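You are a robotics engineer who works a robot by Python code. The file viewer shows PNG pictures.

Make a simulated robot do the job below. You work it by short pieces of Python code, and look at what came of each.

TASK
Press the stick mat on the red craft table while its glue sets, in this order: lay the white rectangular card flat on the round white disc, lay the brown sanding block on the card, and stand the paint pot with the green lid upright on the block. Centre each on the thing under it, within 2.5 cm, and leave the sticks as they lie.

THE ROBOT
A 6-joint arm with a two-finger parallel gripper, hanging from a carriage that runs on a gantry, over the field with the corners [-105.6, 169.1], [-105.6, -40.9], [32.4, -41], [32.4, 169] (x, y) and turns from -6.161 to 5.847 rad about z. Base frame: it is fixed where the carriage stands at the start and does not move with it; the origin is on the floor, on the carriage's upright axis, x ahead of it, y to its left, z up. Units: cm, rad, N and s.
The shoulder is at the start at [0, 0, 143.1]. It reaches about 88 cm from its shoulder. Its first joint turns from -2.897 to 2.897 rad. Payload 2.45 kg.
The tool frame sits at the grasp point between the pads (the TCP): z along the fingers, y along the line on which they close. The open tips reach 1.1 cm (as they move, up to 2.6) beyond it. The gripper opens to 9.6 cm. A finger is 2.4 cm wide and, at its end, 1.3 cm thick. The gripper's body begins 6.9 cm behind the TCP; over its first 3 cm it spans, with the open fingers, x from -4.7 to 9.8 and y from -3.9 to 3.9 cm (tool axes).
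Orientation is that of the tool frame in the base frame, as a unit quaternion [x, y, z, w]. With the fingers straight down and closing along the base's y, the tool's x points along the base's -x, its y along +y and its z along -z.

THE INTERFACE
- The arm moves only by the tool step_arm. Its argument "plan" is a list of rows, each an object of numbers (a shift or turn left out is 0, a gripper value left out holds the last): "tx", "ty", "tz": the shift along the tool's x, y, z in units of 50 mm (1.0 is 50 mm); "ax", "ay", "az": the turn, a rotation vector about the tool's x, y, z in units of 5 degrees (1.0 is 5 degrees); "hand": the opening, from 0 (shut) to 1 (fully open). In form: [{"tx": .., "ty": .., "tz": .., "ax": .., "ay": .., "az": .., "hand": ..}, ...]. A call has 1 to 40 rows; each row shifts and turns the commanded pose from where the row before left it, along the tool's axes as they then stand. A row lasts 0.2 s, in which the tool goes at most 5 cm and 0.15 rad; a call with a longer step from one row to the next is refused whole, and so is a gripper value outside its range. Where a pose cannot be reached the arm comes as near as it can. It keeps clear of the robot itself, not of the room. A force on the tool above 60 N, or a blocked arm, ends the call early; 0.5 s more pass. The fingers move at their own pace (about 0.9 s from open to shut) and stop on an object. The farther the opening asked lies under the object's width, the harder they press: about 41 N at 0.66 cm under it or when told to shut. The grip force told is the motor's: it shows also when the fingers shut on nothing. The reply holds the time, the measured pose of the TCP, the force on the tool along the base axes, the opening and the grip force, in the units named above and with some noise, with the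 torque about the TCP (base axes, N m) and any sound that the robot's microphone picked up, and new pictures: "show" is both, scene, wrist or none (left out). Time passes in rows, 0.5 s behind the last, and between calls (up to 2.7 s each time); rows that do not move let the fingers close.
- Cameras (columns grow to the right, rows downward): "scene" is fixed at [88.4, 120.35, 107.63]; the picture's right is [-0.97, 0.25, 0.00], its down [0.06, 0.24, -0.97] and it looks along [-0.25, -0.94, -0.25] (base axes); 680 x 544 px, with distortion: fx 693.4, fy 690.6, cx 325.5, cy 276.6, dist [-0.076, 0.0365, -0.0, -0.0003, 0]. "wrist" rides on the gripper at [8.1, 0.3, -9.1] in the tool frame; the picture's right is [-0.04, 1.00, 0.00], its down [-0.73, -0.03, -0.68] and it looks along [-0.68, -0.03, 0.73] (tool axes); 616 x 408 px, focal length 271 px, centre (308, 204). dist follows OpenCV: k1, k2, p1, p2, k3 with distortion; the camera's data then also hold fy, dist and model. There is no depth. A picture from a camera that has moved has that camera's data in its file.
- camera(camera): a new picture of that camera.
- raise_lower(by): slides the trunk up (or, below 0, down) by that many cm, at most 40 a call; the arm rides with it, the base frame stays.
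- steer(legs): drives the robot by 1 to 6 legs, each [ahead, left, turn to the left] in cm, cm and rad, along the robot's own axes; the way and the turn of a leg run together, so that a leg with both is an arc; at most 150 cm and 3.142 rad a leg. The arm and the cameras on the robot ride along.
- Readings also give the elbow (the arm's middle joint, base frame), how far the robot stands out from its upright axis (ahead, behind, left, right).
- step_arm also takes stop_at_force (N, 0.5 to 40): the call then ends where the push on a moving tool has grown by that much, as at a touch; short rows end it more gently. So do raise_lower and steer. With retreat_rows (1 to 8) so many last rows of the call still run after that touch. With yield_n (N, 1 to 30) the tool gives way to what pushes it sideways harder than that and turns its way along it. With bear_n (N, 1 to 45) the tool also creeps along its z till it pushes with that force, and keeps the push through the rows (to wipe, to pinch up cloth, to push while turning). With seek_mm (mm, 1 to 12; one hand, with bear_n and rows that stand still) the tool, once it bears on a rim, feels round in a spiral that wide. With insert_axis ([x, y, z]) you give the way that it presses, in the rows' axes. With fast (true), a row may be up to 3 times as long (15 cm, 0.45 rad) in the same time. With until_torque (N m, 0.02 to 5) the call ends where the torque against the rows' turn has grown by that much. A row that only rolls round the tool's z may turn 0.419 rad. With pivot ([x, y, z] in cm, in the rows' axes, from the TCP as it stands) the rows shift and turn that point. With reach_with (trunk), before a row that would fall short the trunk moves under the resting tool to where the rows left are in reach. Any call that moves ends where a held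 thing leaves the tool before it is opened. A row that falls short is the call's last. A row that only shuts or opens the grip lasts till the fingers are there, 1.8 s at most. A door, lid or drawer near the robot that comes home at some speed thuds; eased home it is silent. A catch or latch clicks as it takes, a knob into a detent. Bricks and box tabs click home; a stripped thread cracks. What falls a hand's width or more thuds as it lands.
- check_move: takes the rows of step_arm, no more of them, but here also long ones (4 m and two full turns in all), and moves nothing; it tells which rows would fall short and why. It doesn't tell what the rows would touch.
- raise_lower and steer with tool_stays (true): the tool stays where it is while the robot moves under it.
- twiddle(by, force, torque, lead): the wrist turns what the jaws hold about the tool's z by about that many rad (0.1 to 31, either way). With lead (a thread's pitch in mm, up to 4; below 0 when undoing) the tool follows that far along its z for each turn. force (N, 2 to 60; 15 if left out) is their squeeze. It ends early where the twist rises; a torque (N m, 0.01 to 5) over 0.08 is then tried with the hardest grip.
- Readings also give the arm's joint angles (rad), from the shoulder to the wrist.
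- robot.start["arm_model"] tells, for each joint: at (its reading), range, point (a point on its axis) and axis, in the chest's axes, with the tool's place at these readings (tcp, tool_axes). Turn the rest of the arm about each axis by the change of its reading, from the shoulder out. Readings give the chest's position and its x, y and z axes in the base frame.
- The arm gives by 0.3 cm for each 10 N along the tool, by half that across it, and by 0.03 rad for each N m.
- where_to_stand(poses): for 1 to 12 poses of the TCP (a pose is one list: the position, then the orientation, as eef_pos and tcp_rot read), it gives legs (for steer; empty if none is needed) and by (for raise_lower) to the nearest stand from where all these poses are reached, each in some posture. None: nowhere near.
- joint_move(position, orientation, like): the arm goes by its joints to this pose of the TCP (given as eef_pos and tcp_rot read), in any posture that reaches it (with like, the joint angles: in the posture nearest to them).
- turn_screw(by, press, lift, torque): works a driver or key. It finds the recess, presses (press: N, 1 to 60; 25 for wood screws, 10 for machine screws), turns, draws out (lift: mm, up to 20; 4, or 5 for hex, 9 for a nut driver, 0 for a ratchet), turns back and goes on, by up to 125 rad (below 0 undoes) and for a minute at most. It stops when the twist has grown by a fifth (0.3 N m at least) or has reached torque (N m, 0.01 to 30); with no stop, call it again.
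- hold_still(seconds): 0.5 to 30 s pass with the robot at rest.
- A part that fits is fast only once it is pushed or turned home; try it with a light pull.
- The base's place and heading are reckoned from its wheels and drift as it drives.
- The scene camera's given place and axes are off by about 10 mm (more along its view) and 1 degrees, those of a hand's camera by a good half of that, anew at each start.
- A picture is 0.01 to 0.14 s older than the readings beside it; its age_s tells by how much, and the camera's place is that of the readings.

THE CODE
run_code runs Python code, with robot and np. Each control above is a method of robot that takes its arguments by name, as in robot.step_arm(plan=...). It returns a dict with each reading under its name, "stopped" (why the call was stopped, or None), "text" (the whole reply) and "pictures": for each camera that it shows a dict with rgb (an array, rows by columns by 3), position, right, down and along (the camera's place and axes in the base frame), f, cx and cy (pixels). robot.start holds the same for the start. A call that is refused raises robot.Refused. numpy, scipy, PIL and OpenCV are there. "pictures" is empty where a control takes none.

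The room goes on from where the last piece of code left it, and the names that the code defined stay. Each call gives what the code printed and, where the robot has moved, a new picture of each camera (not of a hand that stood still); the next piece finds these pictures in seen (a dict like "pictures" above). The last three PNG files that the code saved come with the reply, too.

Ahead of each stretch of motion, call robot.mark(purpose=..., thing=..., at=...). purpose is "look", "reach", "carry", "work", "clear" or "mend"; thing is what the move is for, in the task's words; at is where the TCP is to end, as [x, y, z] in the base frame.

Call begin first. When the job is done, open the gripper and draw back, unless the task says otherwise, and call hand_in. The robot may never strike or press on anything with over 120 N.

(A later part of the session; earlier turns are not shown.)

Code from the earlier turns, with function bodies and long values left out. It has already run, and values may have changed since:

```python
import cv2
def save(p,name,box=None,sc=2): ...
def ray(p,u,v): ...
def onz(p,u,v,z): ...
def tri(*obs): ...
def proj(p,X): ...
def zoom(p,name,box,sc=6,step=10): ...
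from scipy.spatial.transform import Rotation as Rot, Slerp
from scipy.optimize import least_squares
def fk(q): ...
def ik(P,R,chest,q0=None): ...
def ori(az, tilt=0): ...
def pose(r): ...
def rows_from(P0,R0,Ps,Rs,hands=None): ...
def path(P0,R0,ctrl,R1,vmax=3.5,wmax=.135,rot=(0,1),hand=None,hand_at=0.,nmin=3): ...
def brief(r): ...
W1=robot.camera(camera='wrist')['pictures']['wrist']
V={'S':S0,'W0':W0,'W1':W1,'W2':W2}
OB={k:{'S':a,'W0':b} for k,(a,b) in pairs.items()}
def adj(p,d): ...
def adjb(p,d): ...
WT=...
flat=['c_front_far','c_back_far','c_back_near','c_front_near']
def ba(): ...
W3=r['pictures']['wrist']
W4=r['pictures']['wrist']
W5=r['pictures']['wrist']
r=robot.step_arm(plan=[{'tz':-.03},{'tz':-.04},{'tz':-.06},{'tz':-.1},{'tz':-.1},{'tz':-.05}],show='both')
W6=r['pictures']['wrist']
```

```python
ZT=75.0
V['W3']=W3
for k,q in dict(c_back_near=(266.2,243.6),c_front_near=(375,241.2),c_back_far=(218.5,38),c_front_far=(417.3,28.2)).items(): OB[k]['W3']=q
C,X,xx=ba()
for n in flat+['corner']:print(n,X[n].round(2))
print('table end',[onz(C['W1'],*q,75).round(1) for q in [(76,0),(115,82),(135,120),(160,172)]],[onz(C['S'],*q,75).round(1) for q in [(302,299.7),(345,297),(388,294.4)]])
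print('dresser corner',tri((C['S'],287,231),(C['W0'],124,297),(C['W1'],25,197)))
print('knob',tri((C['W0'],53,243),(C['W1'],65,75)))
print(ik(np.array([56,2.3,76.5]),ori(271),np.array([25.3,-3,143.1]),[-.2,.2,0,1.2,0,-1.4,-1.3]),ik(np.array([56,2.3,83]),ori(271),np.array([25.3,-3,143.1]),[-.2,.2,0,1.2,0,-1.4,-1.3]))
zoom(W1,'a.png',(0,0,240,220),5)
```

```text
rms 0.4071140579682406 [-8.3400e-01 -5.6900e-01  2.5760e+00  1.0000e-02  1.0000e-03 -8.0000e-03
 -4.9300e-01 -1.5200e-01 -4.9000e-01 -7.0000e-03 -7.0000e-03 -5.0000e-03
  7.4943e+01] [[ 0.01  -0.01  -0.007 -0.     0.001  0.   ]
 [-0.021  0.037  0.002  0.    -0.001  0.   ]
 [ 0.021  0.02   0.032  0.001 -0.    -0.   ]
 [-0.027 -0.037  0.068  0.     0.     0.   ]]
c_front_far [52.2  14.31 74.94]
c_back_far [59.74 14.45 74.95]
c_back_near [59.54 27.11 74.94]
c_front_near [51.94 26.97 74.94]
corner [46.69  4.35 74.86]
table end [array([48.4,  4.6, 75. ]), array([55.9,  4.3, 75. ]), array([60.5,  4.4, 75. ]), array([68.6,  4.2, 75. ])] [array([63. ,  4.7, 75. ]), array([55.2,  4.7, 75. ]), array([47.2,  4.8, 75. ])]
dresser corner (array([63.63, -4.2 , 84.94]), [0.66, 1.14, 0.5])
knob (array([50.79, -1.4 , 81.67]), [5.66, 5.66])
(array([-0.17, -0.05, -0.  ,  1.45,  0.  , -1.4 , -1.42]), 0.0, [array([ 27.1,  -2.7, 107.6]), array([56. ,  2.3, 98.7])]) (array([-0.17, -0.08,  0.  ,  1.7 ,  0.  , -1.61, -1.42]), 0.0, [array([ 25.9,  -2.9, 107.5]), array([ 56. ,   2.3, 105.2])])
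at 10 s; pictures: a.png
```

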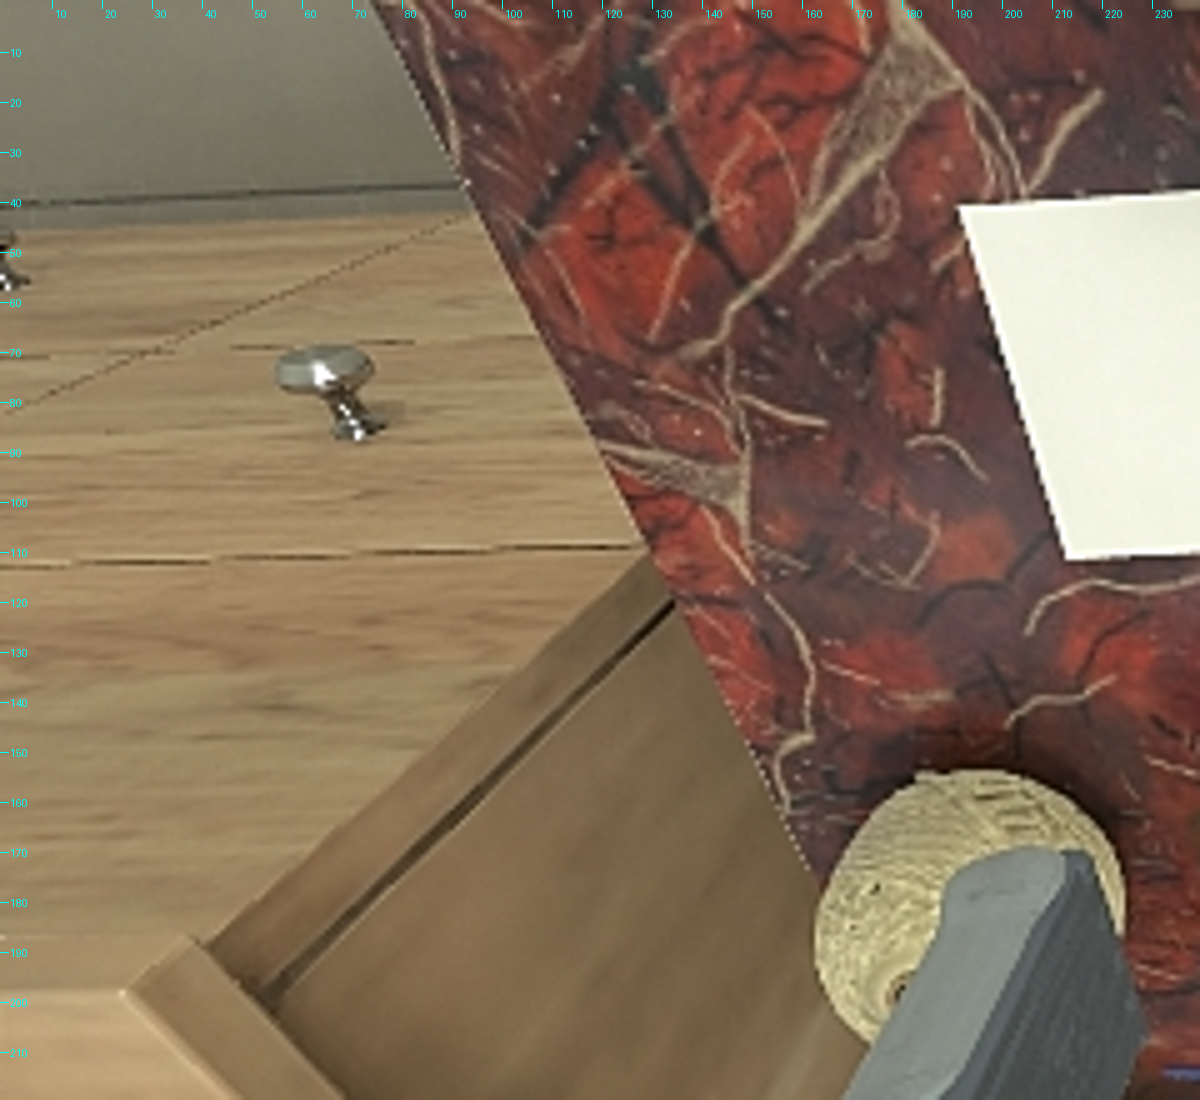

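```python
robot.mark(purpose='mend',thing='white rectangular card',at=[55.7,6.7,77.5])
r=robot.step_arm(plan=[{'hand':.47},{},{},{}],bear_n=4,show='both');brief(r)
r7=r
```

```text
{'stopped': None, 't': 12.2, 'eef_pos': [55.89, 20.67, 77.48], 'tcp_rot': [0.716, -0.698, -0.003, -0.001], 'ft_force': [0.8, 0.7, 3.4], 'ft_torque': [-0.03, 0.0, -0.03], 'grip_width': 4.46, 'gripper_force': 0.1, 'robot x, y, heading': [25.43, -3.01, 0.004], 'chest position': [25.31, -3.02, 143.14], 'joint angles': [-0.658, 0.164, 0.0, 1.223, 0.003, -1.386, -0.939]}
['mean force: [-0.62, -0.62, 4.51]', "joints allow a turn about the tool's z of: [3.84, -1.92]"]
at 12 s; pictures: scene, wrist
```

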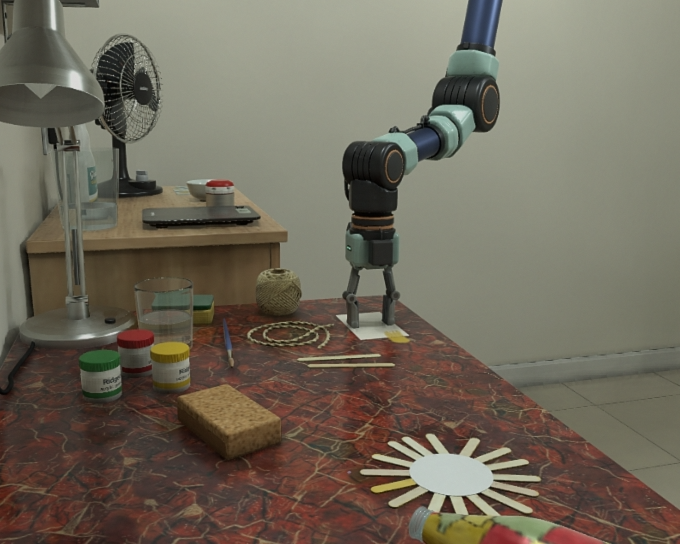

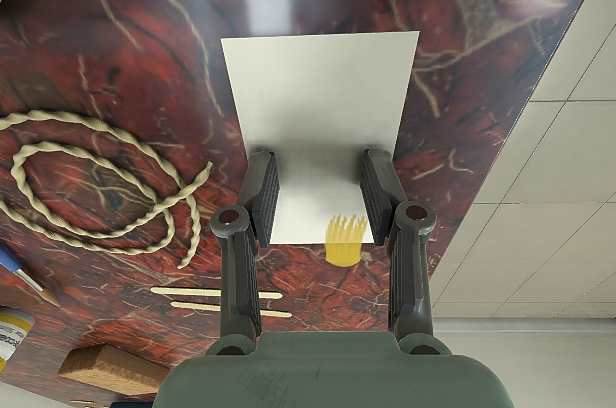

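```python
P,R=pose(r)
rows,_,_=path(P,R,[P+[-.1,-6,0]],R,vmax=1.0)
r=robot.step_arm(plan=rows,bear_n=4,show='both');brief(r)
r8=r;W8=r['pictures']['wrist']
```

```text
{'stopped': None, 't': 14.3, 'eef_pos': [55.76, 14.69, 77.47], 'tcp_rot': [0.716, -0.698, -0.002, -0.003], 'ft_force': [0.8, 1.3, 2.7], 'ft_torque': [-0.03, 0.0, 0.02], 'grip_width': 4.46, 'gripper_force': 0.7, 'robot x, y, heading': [25.43, -3.01, 0.004], 'chest position': [25.32, -3.0, 143.14], 'joint angles': [-0.524, 0.056, 0.0, 1.358, 0.005, -1.412, -1.075]}
["joints allow a turn about the tool's z of: [4.014, -1.92]"]
at 14 s; pictures: scene, wrist
```

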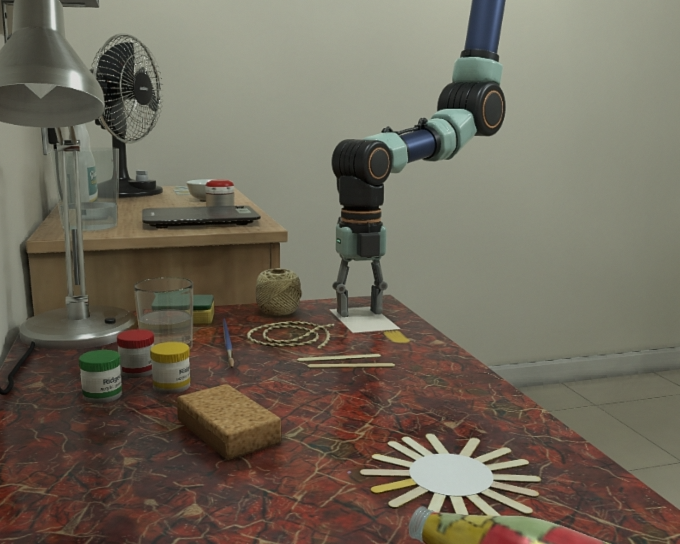

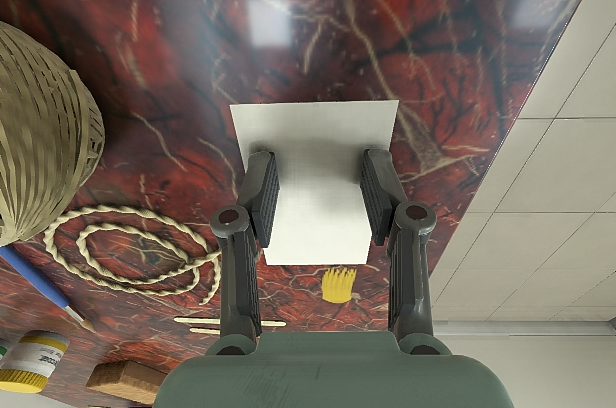

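```python
def wc(p): return adj(p,xx[6:12])
w=wc(W8)
print([onz(w,*q,75).round(2) for q in [(229.5,104.3),(399,99.7),(366,263.5),(266,264.5)]])
save(W8,'a.png',(180,60,450,330),4)
print(r['text'])
```

```text
[array([59.81, 11.01, 75.  ]), array([52.32, 10.89, 75.  ]), array([52.1 , 23.41, 75.  ]), array([59.69, 23.51, 75.  ])]
t: 14.3
eef_pos: [55.76, 14.69, 77.47]
tcp_rot: [0.716, -0.698, -0.002, -0.003]
ft_force: [0.8, 1.3, 2.7]
ft_torque: [-0.03, 0.0, 0.02]
grip_width: 4.46
gripper_force: 0.7
joint angles: [-0.524, 0.056, 0.0, 1.358, 0.005, -1.412, -1.075]
elbow: [29.93, -0.39, 108.11]
joints allow a turn about the tool's z of: [4.014, -1.92]
trunk travel left (down, up): [-38.5, 21.7]
robot x, y, heading: [25.43, -3.01, 0.004]
stands out: [35.5, 9.4, 22.7, 9.4]
chest position: [25.32, -3.0, 143.14]
chest axes: [[1.0, 0.0, 0.0002], [0.0, 1.0, 0.0003], [-0.0002, -0.0003, 1.0]]
at 14 s; pictures: a.png
```

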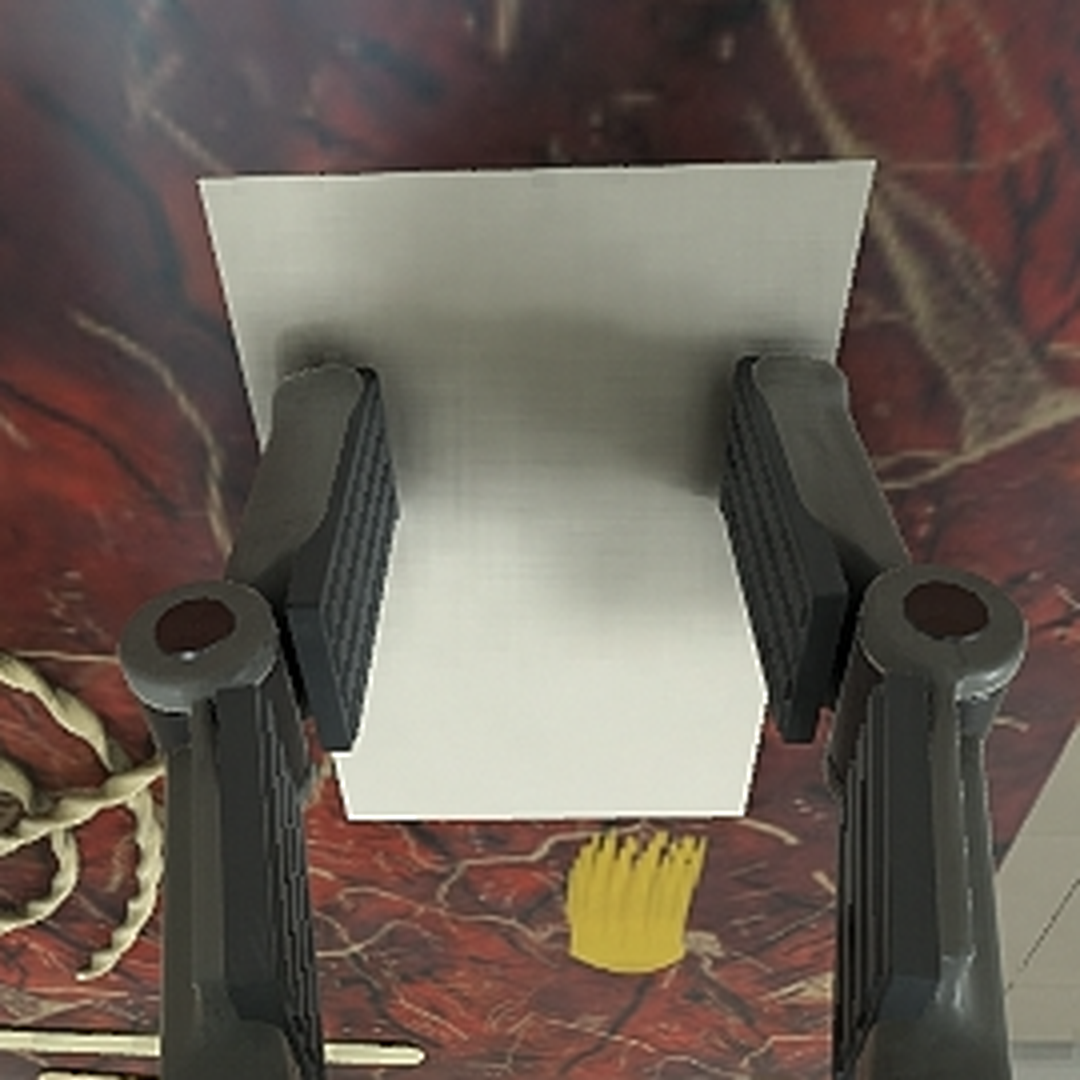

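```python
robot.mark(purpose='mend',thing='white rectangular card',at=[55.9,14.6,77.45])
P,R=pose(r)
rows,_,_=path(P,R,[P+[0,0,1.2],[55.9,24.95,78.7],[55.9,24.95,77.65]],ori(271),vmax=2.2)
r=robot.step_arm(plan=rows);brief(r)
P,R=pose(r)
rows,_,_=path(P,R,[[55.9,14.6,P[2]]],R,vmax=.8)
r=robot.step_arm(plan=[{},{}]+rows,bear_n=4,show='both');brief(r)
r9=r;W9=r['pictures']['wrist']
```

```text
{'stopped': None, 't': 16.2, 'eef_pos': [55.82, 24.94, 77.67], 'tcp_rot': [0.713, -0.701, 0.0, 0.0], 'ft_force': [0.2, 0.3, 0.5], 'ft_torque': [-0.03, 0.03, 0.0], 'grip_width': 4.46, 'gripper_force': 0.0, 'robot x, y, heading': [25.43, -3.01, 0.004], 'chest position': [25.31, -3.02, 143.14], 'joint angles': [-0.742, 0.257, 0.0, 1.098, 0.0, -1.354, -0.845]}
["joints allow a turn about the tool's z of: [3.84, -2.094]"]
{'stopped': None, 't': 20.5, 'eef_pos': [55.95, 14.77, 77.45], 'tcp_rot': [0.713, -0.701, -0.001, 0.0], 'ft_force': [-0.2, 1.9, 3.0], 'ft_torque': [0.05, -0.03, 0.0], 'grip_width': 4.55, 'gripper_force': 0.6, 'robot x, y, heading': [25.43, -3.01, 0.004], 'chest position': [25.32, -3.0, 143.14], 'joint angles': [-0.524, 0.063, 0.0, 1.351, 0.002, -1.412, -1.063]}
["joints allow a turn about the tool's z of: [4.014, -1.92]"]
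at 20 s; pictures: scene, wrist
```

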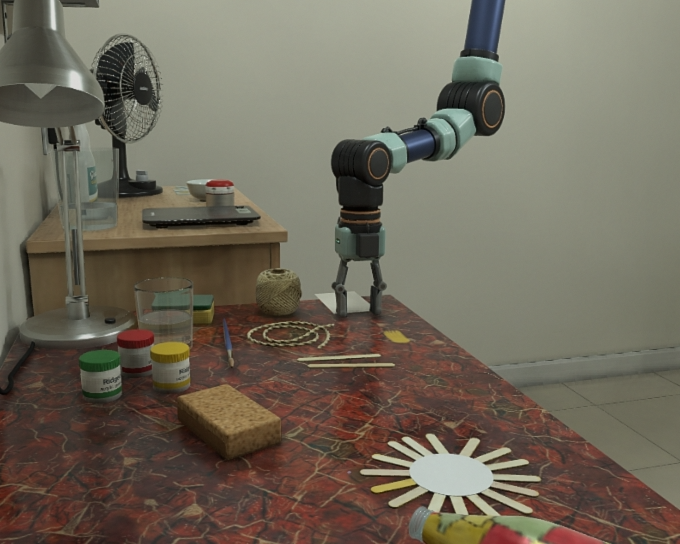

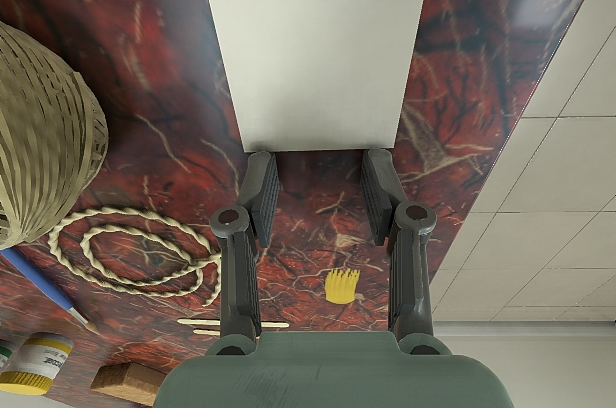

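```python
w=wc(W9)
print([onz(w,*q,75).round(2) for q in [(243.7,152),(394,148.3),(209,0),(422.5,0)]])
S9=r['pictures']['scene']
zoom(S9,'a.png',(295,270,405,330),12)
```

```text
[array([59.79, 13.47, 75.  ]), array([52.18, 13.41, 75.  ]), array([59.84,  7.23, 75.  ]), array([52.32,  7.42, 75.  ])]
at 20 s; pictures: a.png
```

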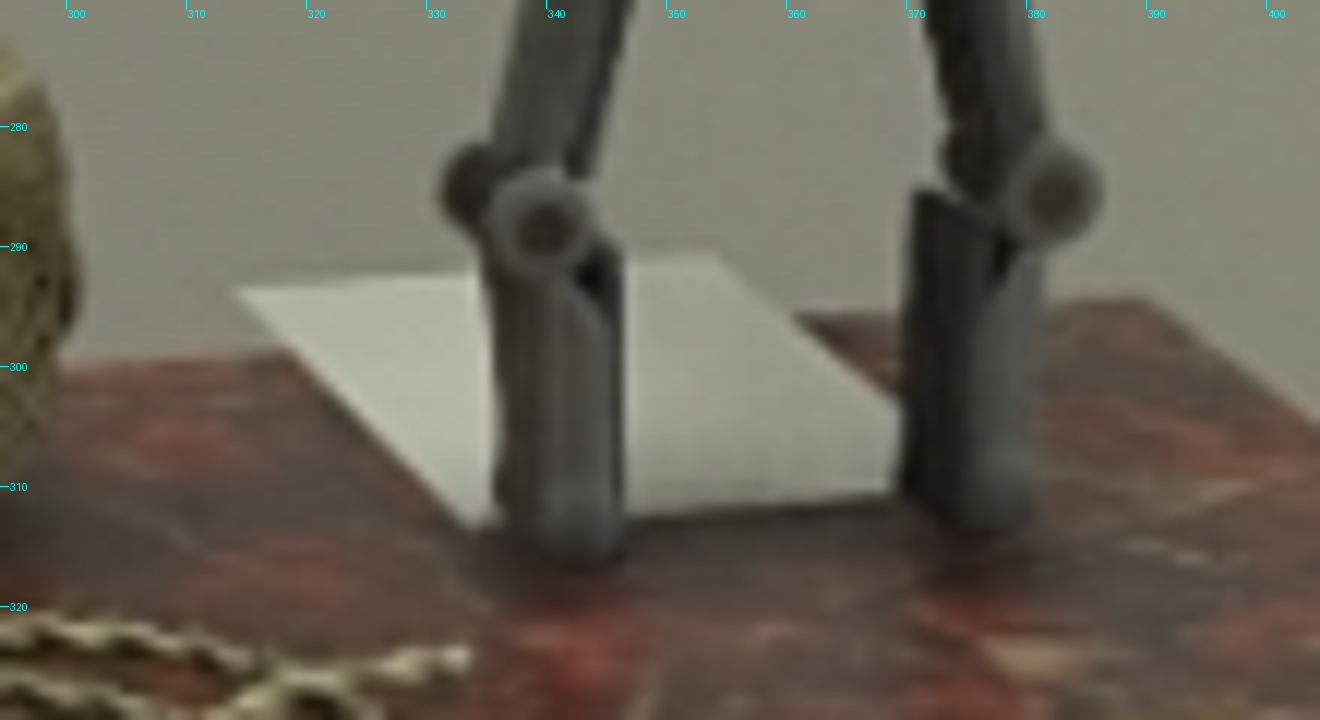

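```python
robot.mark(purpose='reach',thing='white rectangular card',at=[56.15,2.5,76.5])
P,R=pose(r)
rows,_,_=path(P,R,[P+[0,0.2,1.6],[56.15,2.5,79.1],[56.15,2.5,77.4]],ori(271),vmax=2.2,hand=.9,hand_at=.3)
r=robot.step_arm(plan=rows,show='both');brief(r)
r10=r;W10=r['pictures']['wrist']
zoom(W10,'a.png',(180,90,450,300),5)
```

```text
{'stopped': None, 't': 22.6, 'eef_pos': [56.13, 2.38, 77.2], 'tcp_rot': [0.712, -0.702, 0.0, 0.003], 'ft_force': [0.2, -0.7, -1.0], 'ft_torque': [-0.01, -0.01, 0.01], 'grip_width': 8.59, 'gripper_force': 0.1, 'robot x, y, heading': [25.43, -3.01, 0.004], 'chest position': [25.3, -3.02, 143.14], 'joint angles': [-0.175, -0.052, 0.0, 1.475, -0.002, -1.426, -1.412]}
["joints allow a turn about the tool's z of: [4.363, -1.571]"]
at 23 s; pictures: scene, wrist, a.png
```

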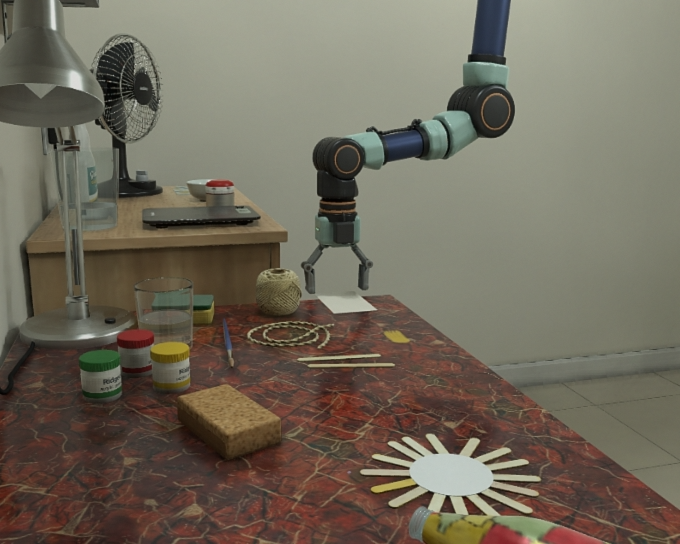

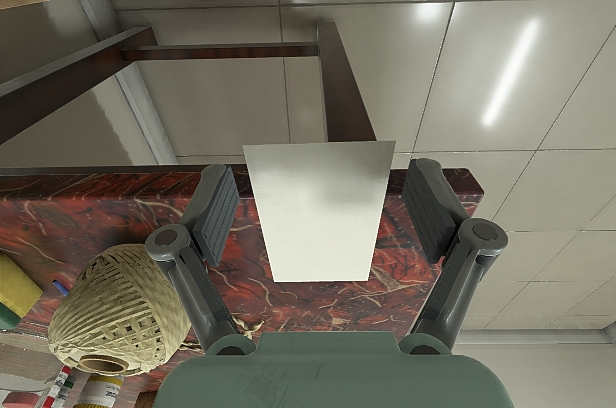

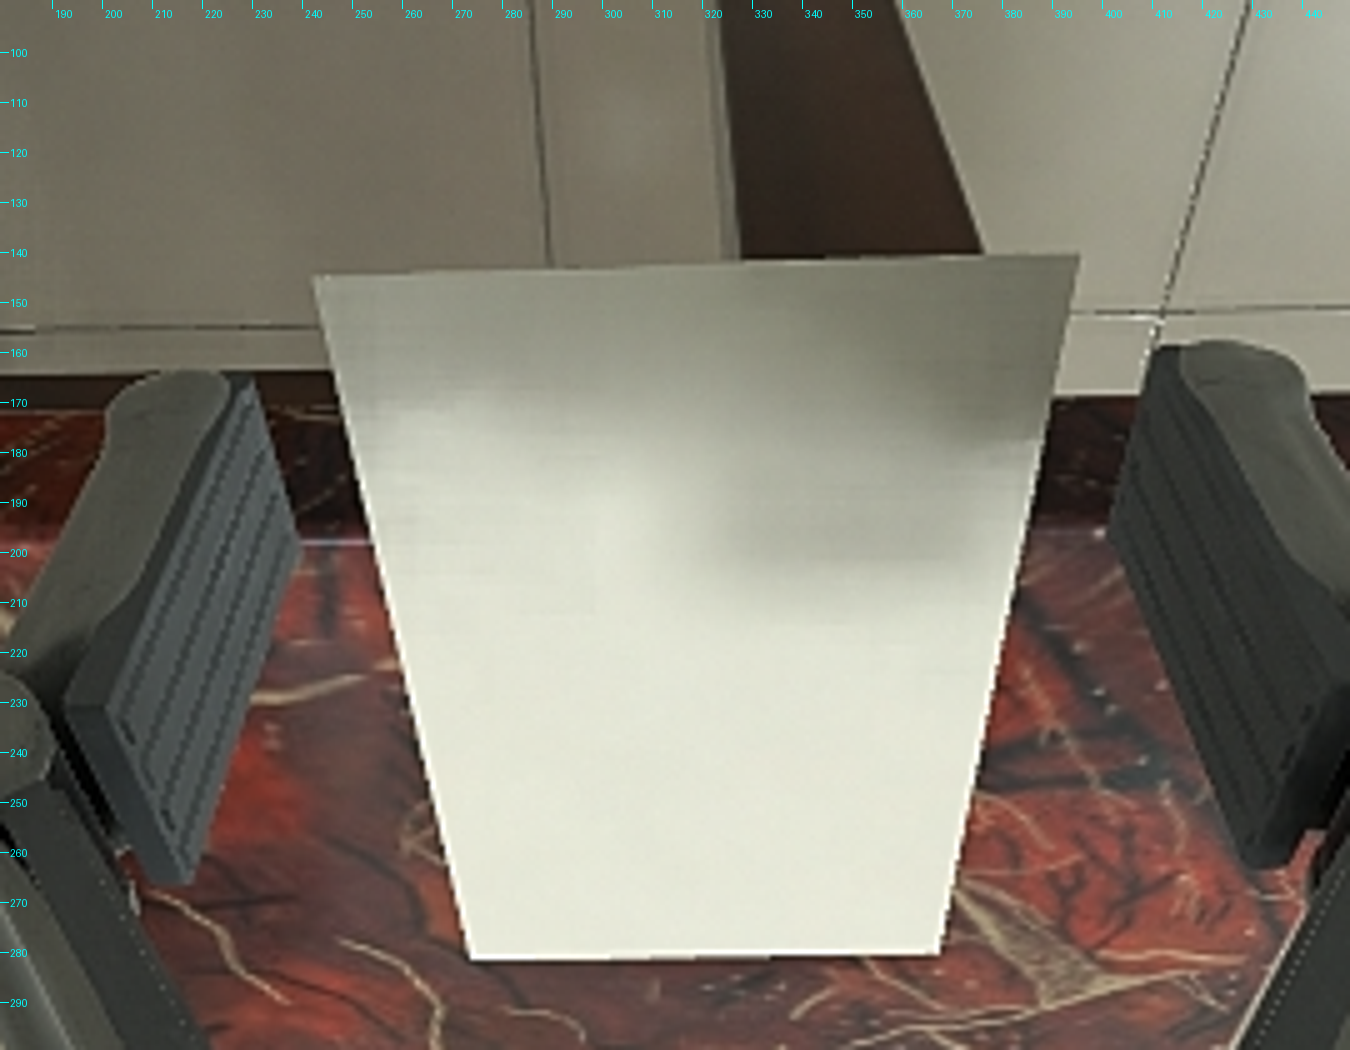

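```python
w=wc(W10)
print([onz(w,*q,75).round(2) for q in [(242.2,144.6),(395.5,140),(367.5,280.3),(273.5,281.7),(248,197.5),(393,195.5)]])
r=robot.step_arm(plan=[{'tz':.07,'tx':-.015},{'tz':.07,'tx':-.015},{'hand':.768},{}],show='both');brief(r)
r11=r;W11=r['pictures']['wrist']
zoom(W11,'a.png',(180,90,450,300),5)
zoom(r['pictures']['scene'],'b.png',(295,260,405,330),10)
```

```text
[array([59.83,  0.55, 75.  ]), array([52.43,  0.45, 75.  ]), array([52.19, 12.9 , 75.  ]), array([59.67, 13.  , 75.  ]), array([60.14,  3.99, 75.  ]), array([51.88,  3.99, 75.  ])]
{'stopped': None, 't': 23.9, 'eef_pos': [56.24, 2.45, 76.74], 'tcp_rot': [0.712, -0.702, 0.0, 0.003], 'ft_force': [0.0, 1.0, 1.1], 'ft_torque': [0.04, 0.05, -0.02], 'grip_width': 7.52, 'gripper_force': 7.1, 'robot x, y, heading': [25.48, -2.83, 0.002], 'chest position': [25.31, -3.03, 143.14], 'joint angles': [-0.178, -0.044, 0.0, 1.443, -0.003, -1.405, -1.408]}
['mean force: [0.04, -0.48, 1.22]', "joints allow a turn about the tool's z of: [4.363, -1.571]"]
at 24 s; pictures: scene, wrist, a.png, b.png
```

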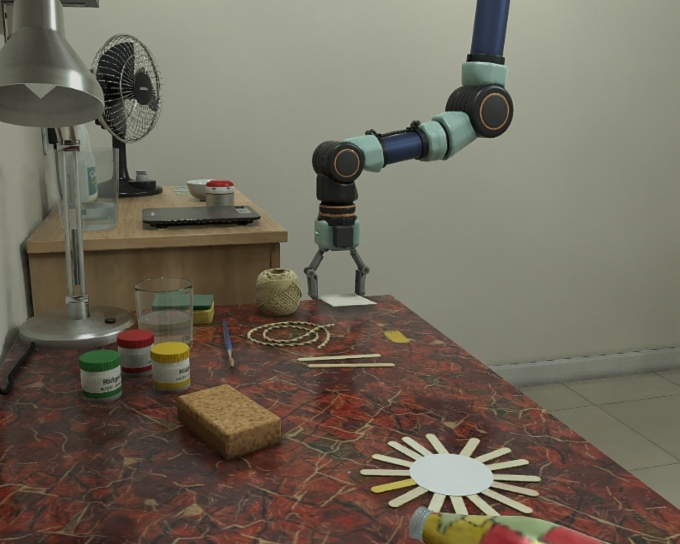

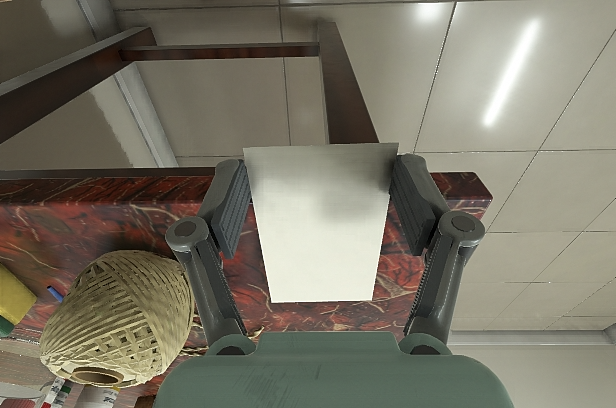

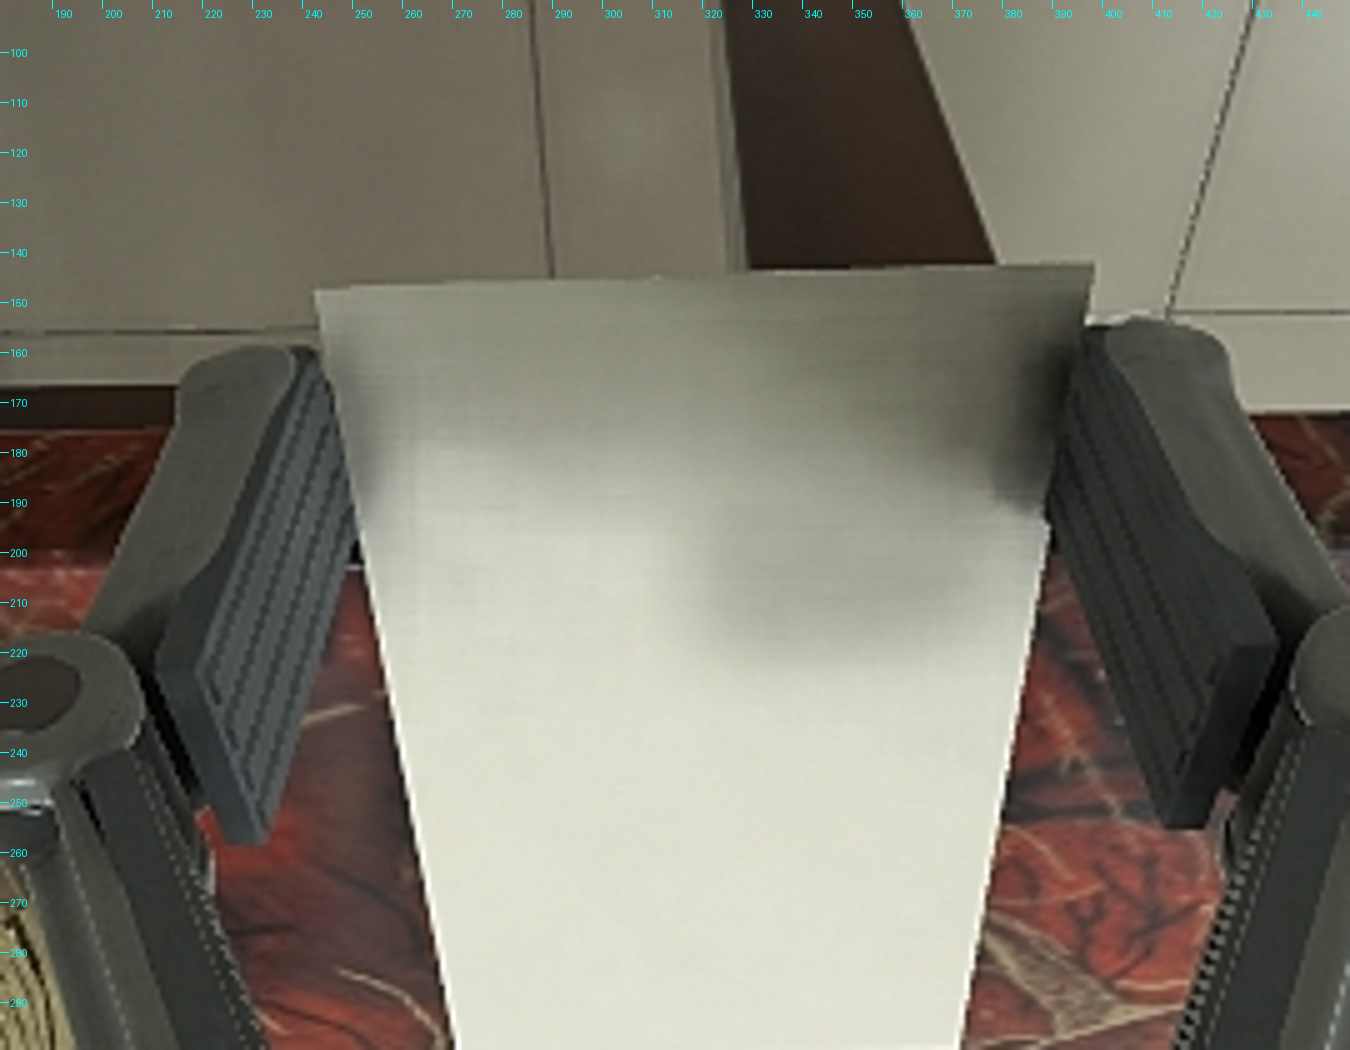

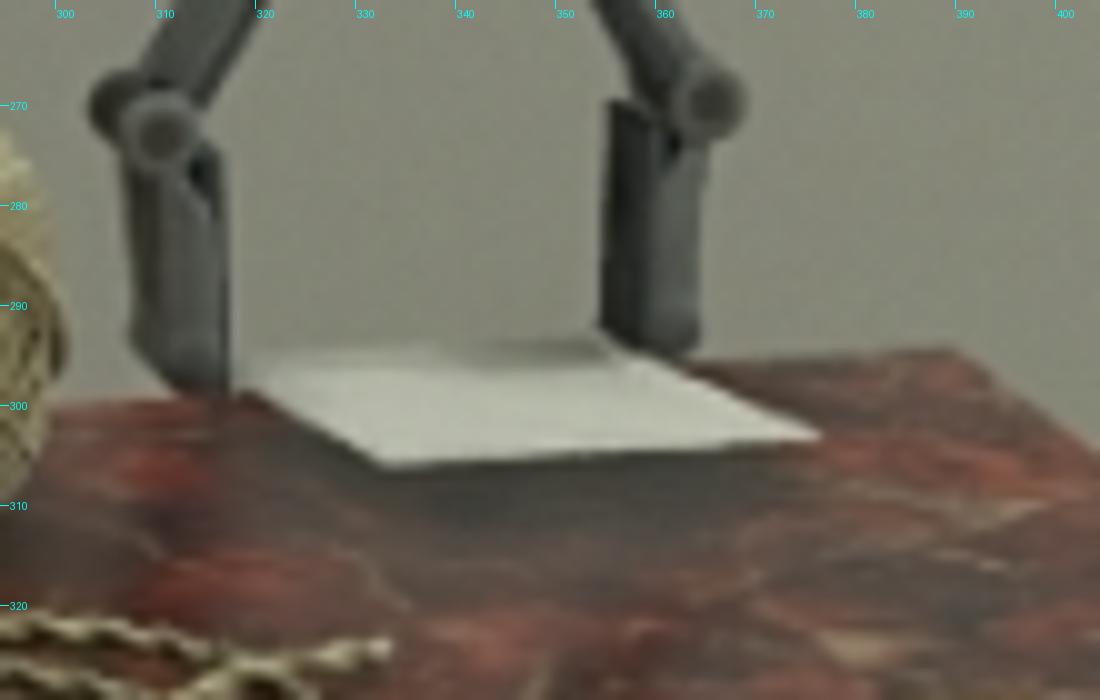

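```python
wt=adj(WT,xx[6:12])
def subpix(p,pts):
    g=cv2.cvtColor(np.asarray(p['rgb']).astype(np.uint8),cv2.COLOR_RGB2GRAY)
    return cv2.cornerSubPix(g,np.array(pts,np.float32).reshape(-1,1,2),(3,3),(-1,-1),(3,30,.01)).reshape(-1,2)
CP=np.array([[6.35,-3.81,0],[6.35,3.81,0],[-6.35,3.81,0],[-6.35,-3.81,0]])
def cardpose(px):
    def f(x):
        Q=Rot.from_rotvec(x[3:]).apply(CP)+x[:3]
        return np.concatenate([proj(wt,q)-u for q,u in zip(Q,px)])
    o=least_squares(f,[-4,0,2,0,0,0]);x=o.x;n=Rot.from_rotvec(x[3:]).as_matrix()[:,2]
    zz=lambda a,b:x[2]-(n[0]*(a-x[0])+n[1]*(b-x[1]))/n[2]
    print('centre',x[:3].round(2),'deg',np.degrees(x[3:]).round(1),'res',np.abs(o.fun).max().round(2),'z at pads',[round(zz(a,b),2) for b in(-3.8,3.8) for a in(-1.2,1.2)])
    return x
print('on table, tips on table');cardpose(subpix(W5,[(215,40),(423,32),(375.5,248.5),(263.7,250.3)]))
print('before');cardpose([(242.2,144.6),(395.5,140),(367.5,280.3),(273.5,281.7)])
print('now');px=subpix(W11,[(242.3,147.5),(398.5,142),(371,300),(271,302)]);print(px);cardpose([(242.3,147.5),(398.5,142),px[2],px[3]])
```

```text
on table, tips on table
centre [-0.04 -0.02  2.05] deg [0.2 0.1 0.2] res 0.11 z at pads [np.float64(2.04), np.float64(2.03), np.float64(2.07), np.float64(2.06)]
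before
centre [-4.75 -0.02  2.51] deg [ 0.1 -0.6 -0. ] res 0.2 z at pads [np.float64(2.54), np.float64(2.56), np.float64(2.55), np.float64(2.57)]
now
[[242.2595  147.45976]
 [398.5015  142.35107]
 [370.84222 300.36984]
 [270.6597  302.1565 ]]
centre [-4.65  0.02  1.45] deg [ 1.1 -7.4  0.4] res 0.36 z at pads [np.float64(1.82), np.float64(2.14), np.float64(1.97), np.float64(2.28)]
at 24 s; pictures: none, as the robot has not moved
```

```python
robot.mark(purpose='mend',thing='white rectangular card',at=[56.2,2.45,76.35])
r=robot.step_arm(plan=[{'hand':.85},{'tz':.075},{},{},{'hand':.762},{}],show='both');brief(r)
r12=r;W12=r['pictures']['wrist']
zoom(W12,'a.png',(180,110,450,320),5)
zoom(r['pictures']['scene'],'b.png',(295,260,405,330),10)
```

```text
{'stopped': None, 't': 25.7, 'eef_pos': [56.14, 2.56, 76.29], 'tcp_rot': [0.712, -0.702, 0.0, 0.003], 'ft_force': [-0.6, 0.3, -1.1], 'ft_torque': [0.03, -0.01, 0.0], 'grip_width': 7.58, 'gripper_force': 11.4, 'robot x, y, heading': [25.47, -2.83, 0.002], 'chest position': [25.3, -3.03, 143.14], 'joint angles': [-0.18, -0.042, 0.0, 1.428, -0.003, -1.391, -1.407]}
['mean force: [-0.02, -0.05, 0.17]', "joints allow a turn about the tool's z of: [4.363, -1.571]"]
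at 26 s; pictures: scene, wrist, a.png, b.png
```

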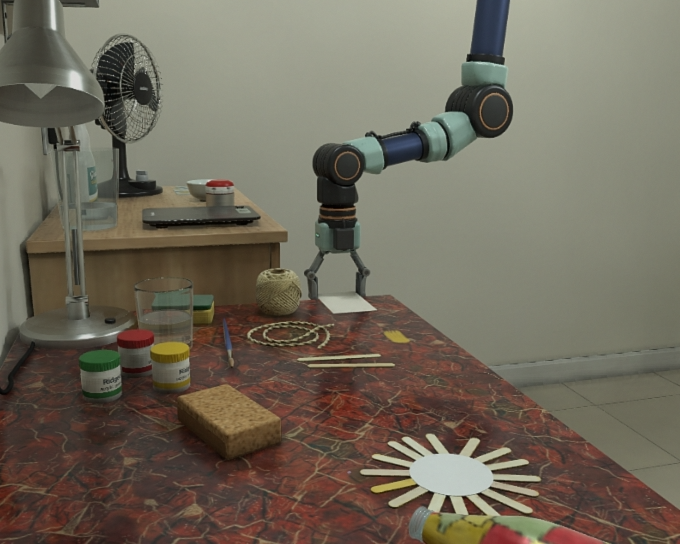

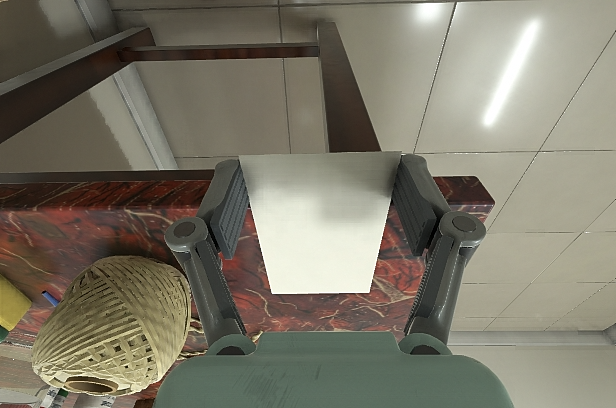

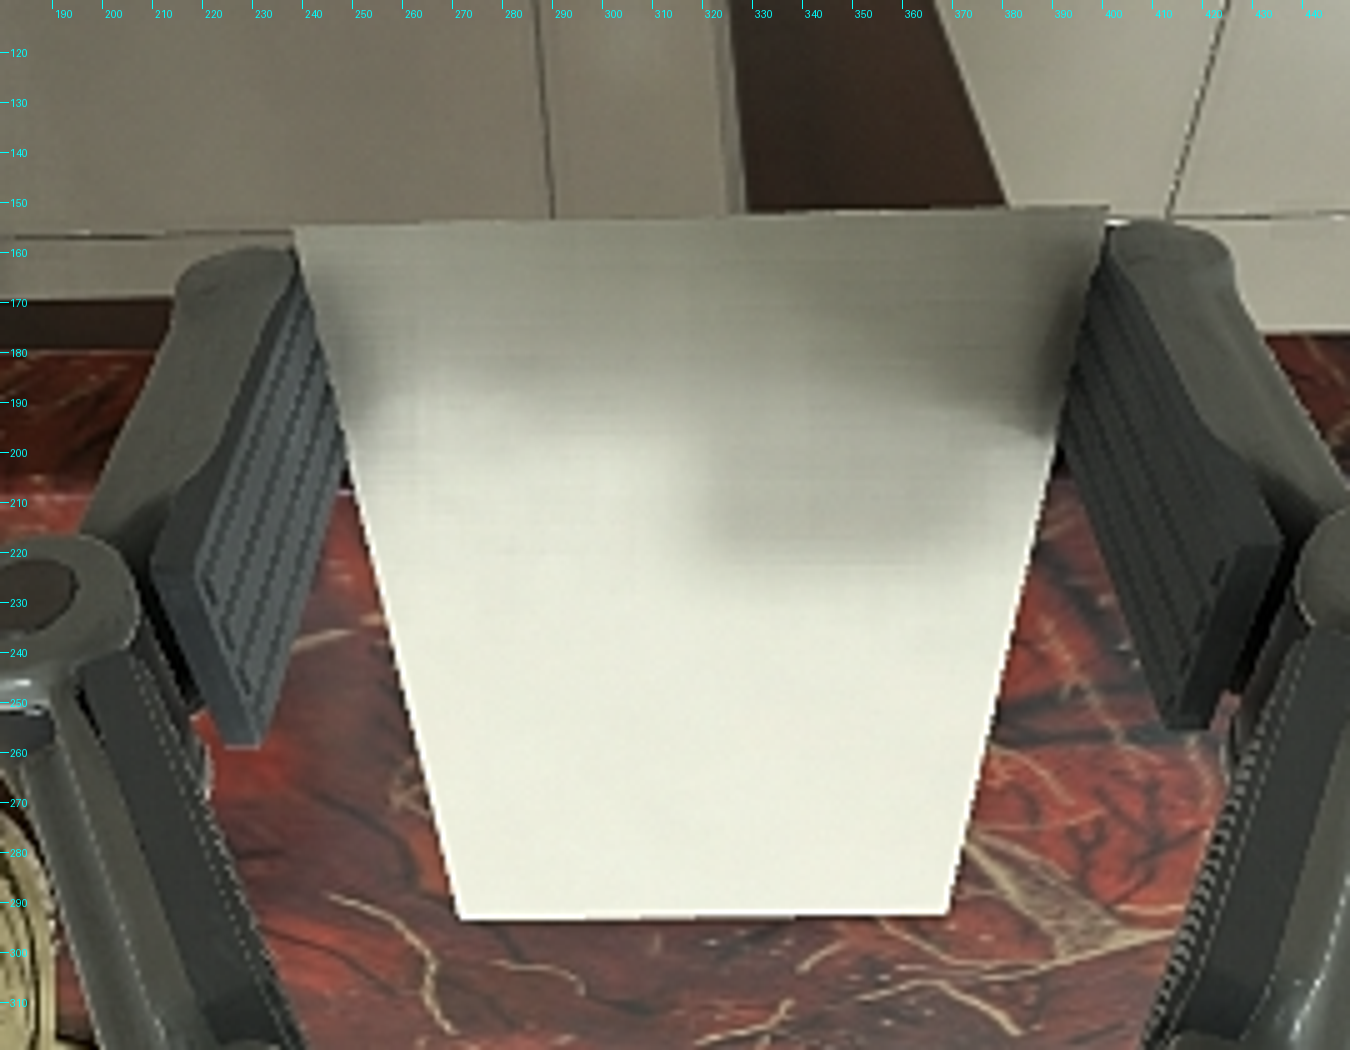

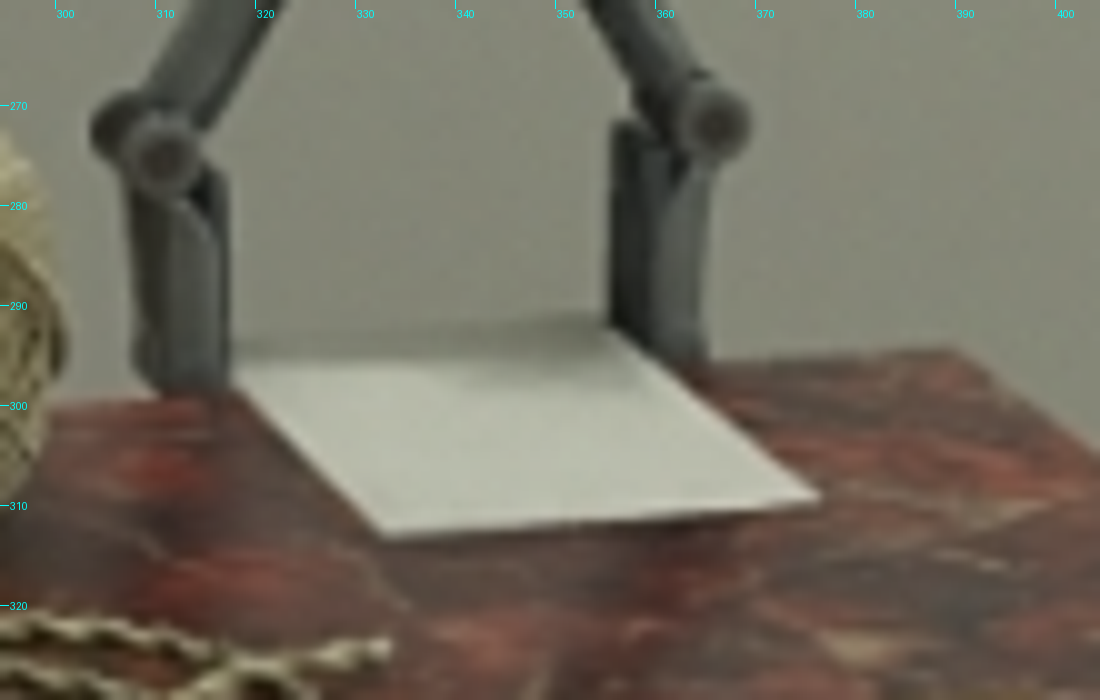

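```python
c12=cardpose([(238,155),(401.5,150.7),(369,292.3),(271.3,293.6)])
def ring(p,pts,z):
    Q=np.array([onz(p,*q,z)[:2] for q in pts])
    o=least_squares(lambda x:np.linalg.norm(Q-x[:2],axis=1)-x[2],[*Q.mean(0),3]);return o.x.round(2)
DPX=[(408.7,471),(492.8,477),(445,453),(457,495.5),(419,458),(475,458.5),(485,490),(422,487)]
print('disc',ring(C['S'],DPX,75.28))
robot.mark(purpose='carry',thing='white rectangular card',at=[62.4,62.0,77.4])
P,R=pose(r)
rows,_,_=path(P,R,[P+[0,0,3.5],P+[0,2.5,5]],R,vmax=1.5)
r=robot.step_arm(plan=rows,show='both');brief(r)
r13=r;W13=r['pictures']['wrist']
```

```text
centre [-4.67 -0.03  1.42] deg [ 0.3 -0.7  0.3] res 0.18 z at pads [np.float64(1.44), np.float64(1.47), np.float64(1.48), np.float64(1.51)]
disc [62.96 65.85  3.81]
{'stopped': None, 't': 27.1, 'eef_pos': [56.1, 5.01, 81.11], 'tcp_rot': [0.712, -0.702, 0.001, 0.003], 'ft_force': [-0.4, 0.0, 0.1], 'ft_torque': [-0.03, -0.03, 0.01], 'grip_width': 7.58, 'gripper_force': 11.2, 'robot x, y, heading': [25.47, -2.83, 0.002], 'chest position': [25.3, -3.03, 143.14], 'joint angles': [-0.257, -0.059, 0.0, 1.613, -0.003, -1.557, -1.33]}
["joints allow a turn about the tool's z of: [4.189, -1.571]"]
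at 27 s; pictures: scene, wrist
```

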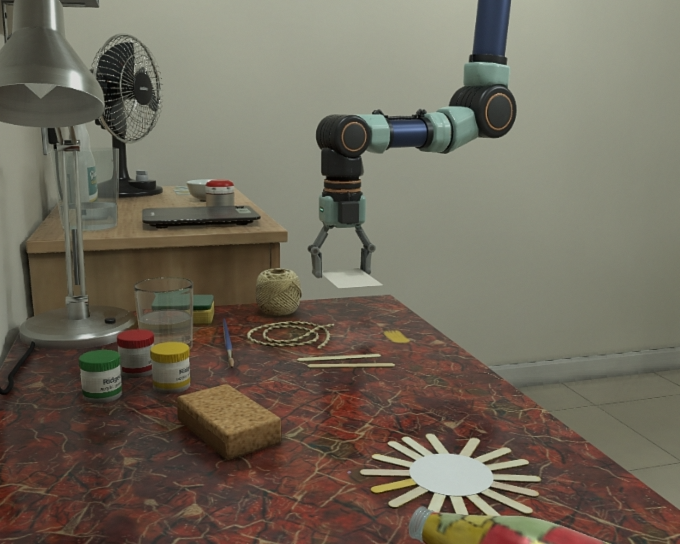

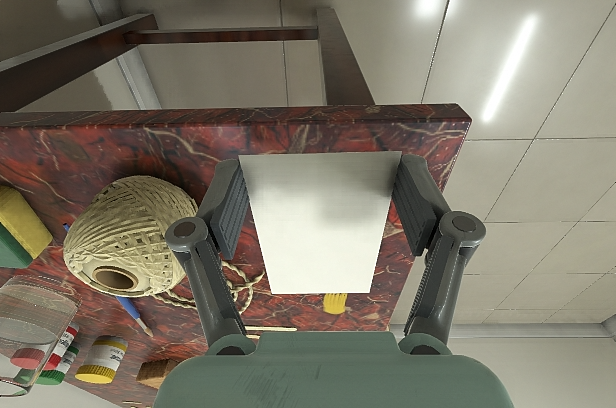

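```python
r=robot.steer(legs=[[6.6,54,0]]);brief(r)
r14=r;S14=r['pictures']['scene'];W14=robot.camera(camera='wrist')['pictures']['wrist']
save(W14,'a.png');zoom(S14,'b.png',(340,330,560,530),6)
```

```text
{'stopped': None, 't': 30.3, 'eef_pos': [62.76, 58.95, 81.33], 'tcp_rot': [0.711, -0.704, -0.001, 0.004], 'ft_force': [-0.5, 0.2, 0.2], 'ft_torque': [0.02, 0.01, 0.02], 'grip_width': 7.58, 'gripper_force': 11.5, 'robot x, y, heading': [32.19, 51.05, -0.004], 'chest position': [32.1, 51.12, 143.04], 'joint angles': [-0.257, -0.059, 0.0, 1.613, -0.003, -1.559, -1.33]}
at 30 s; pictures: scene, wrist, a.png, b.png
```

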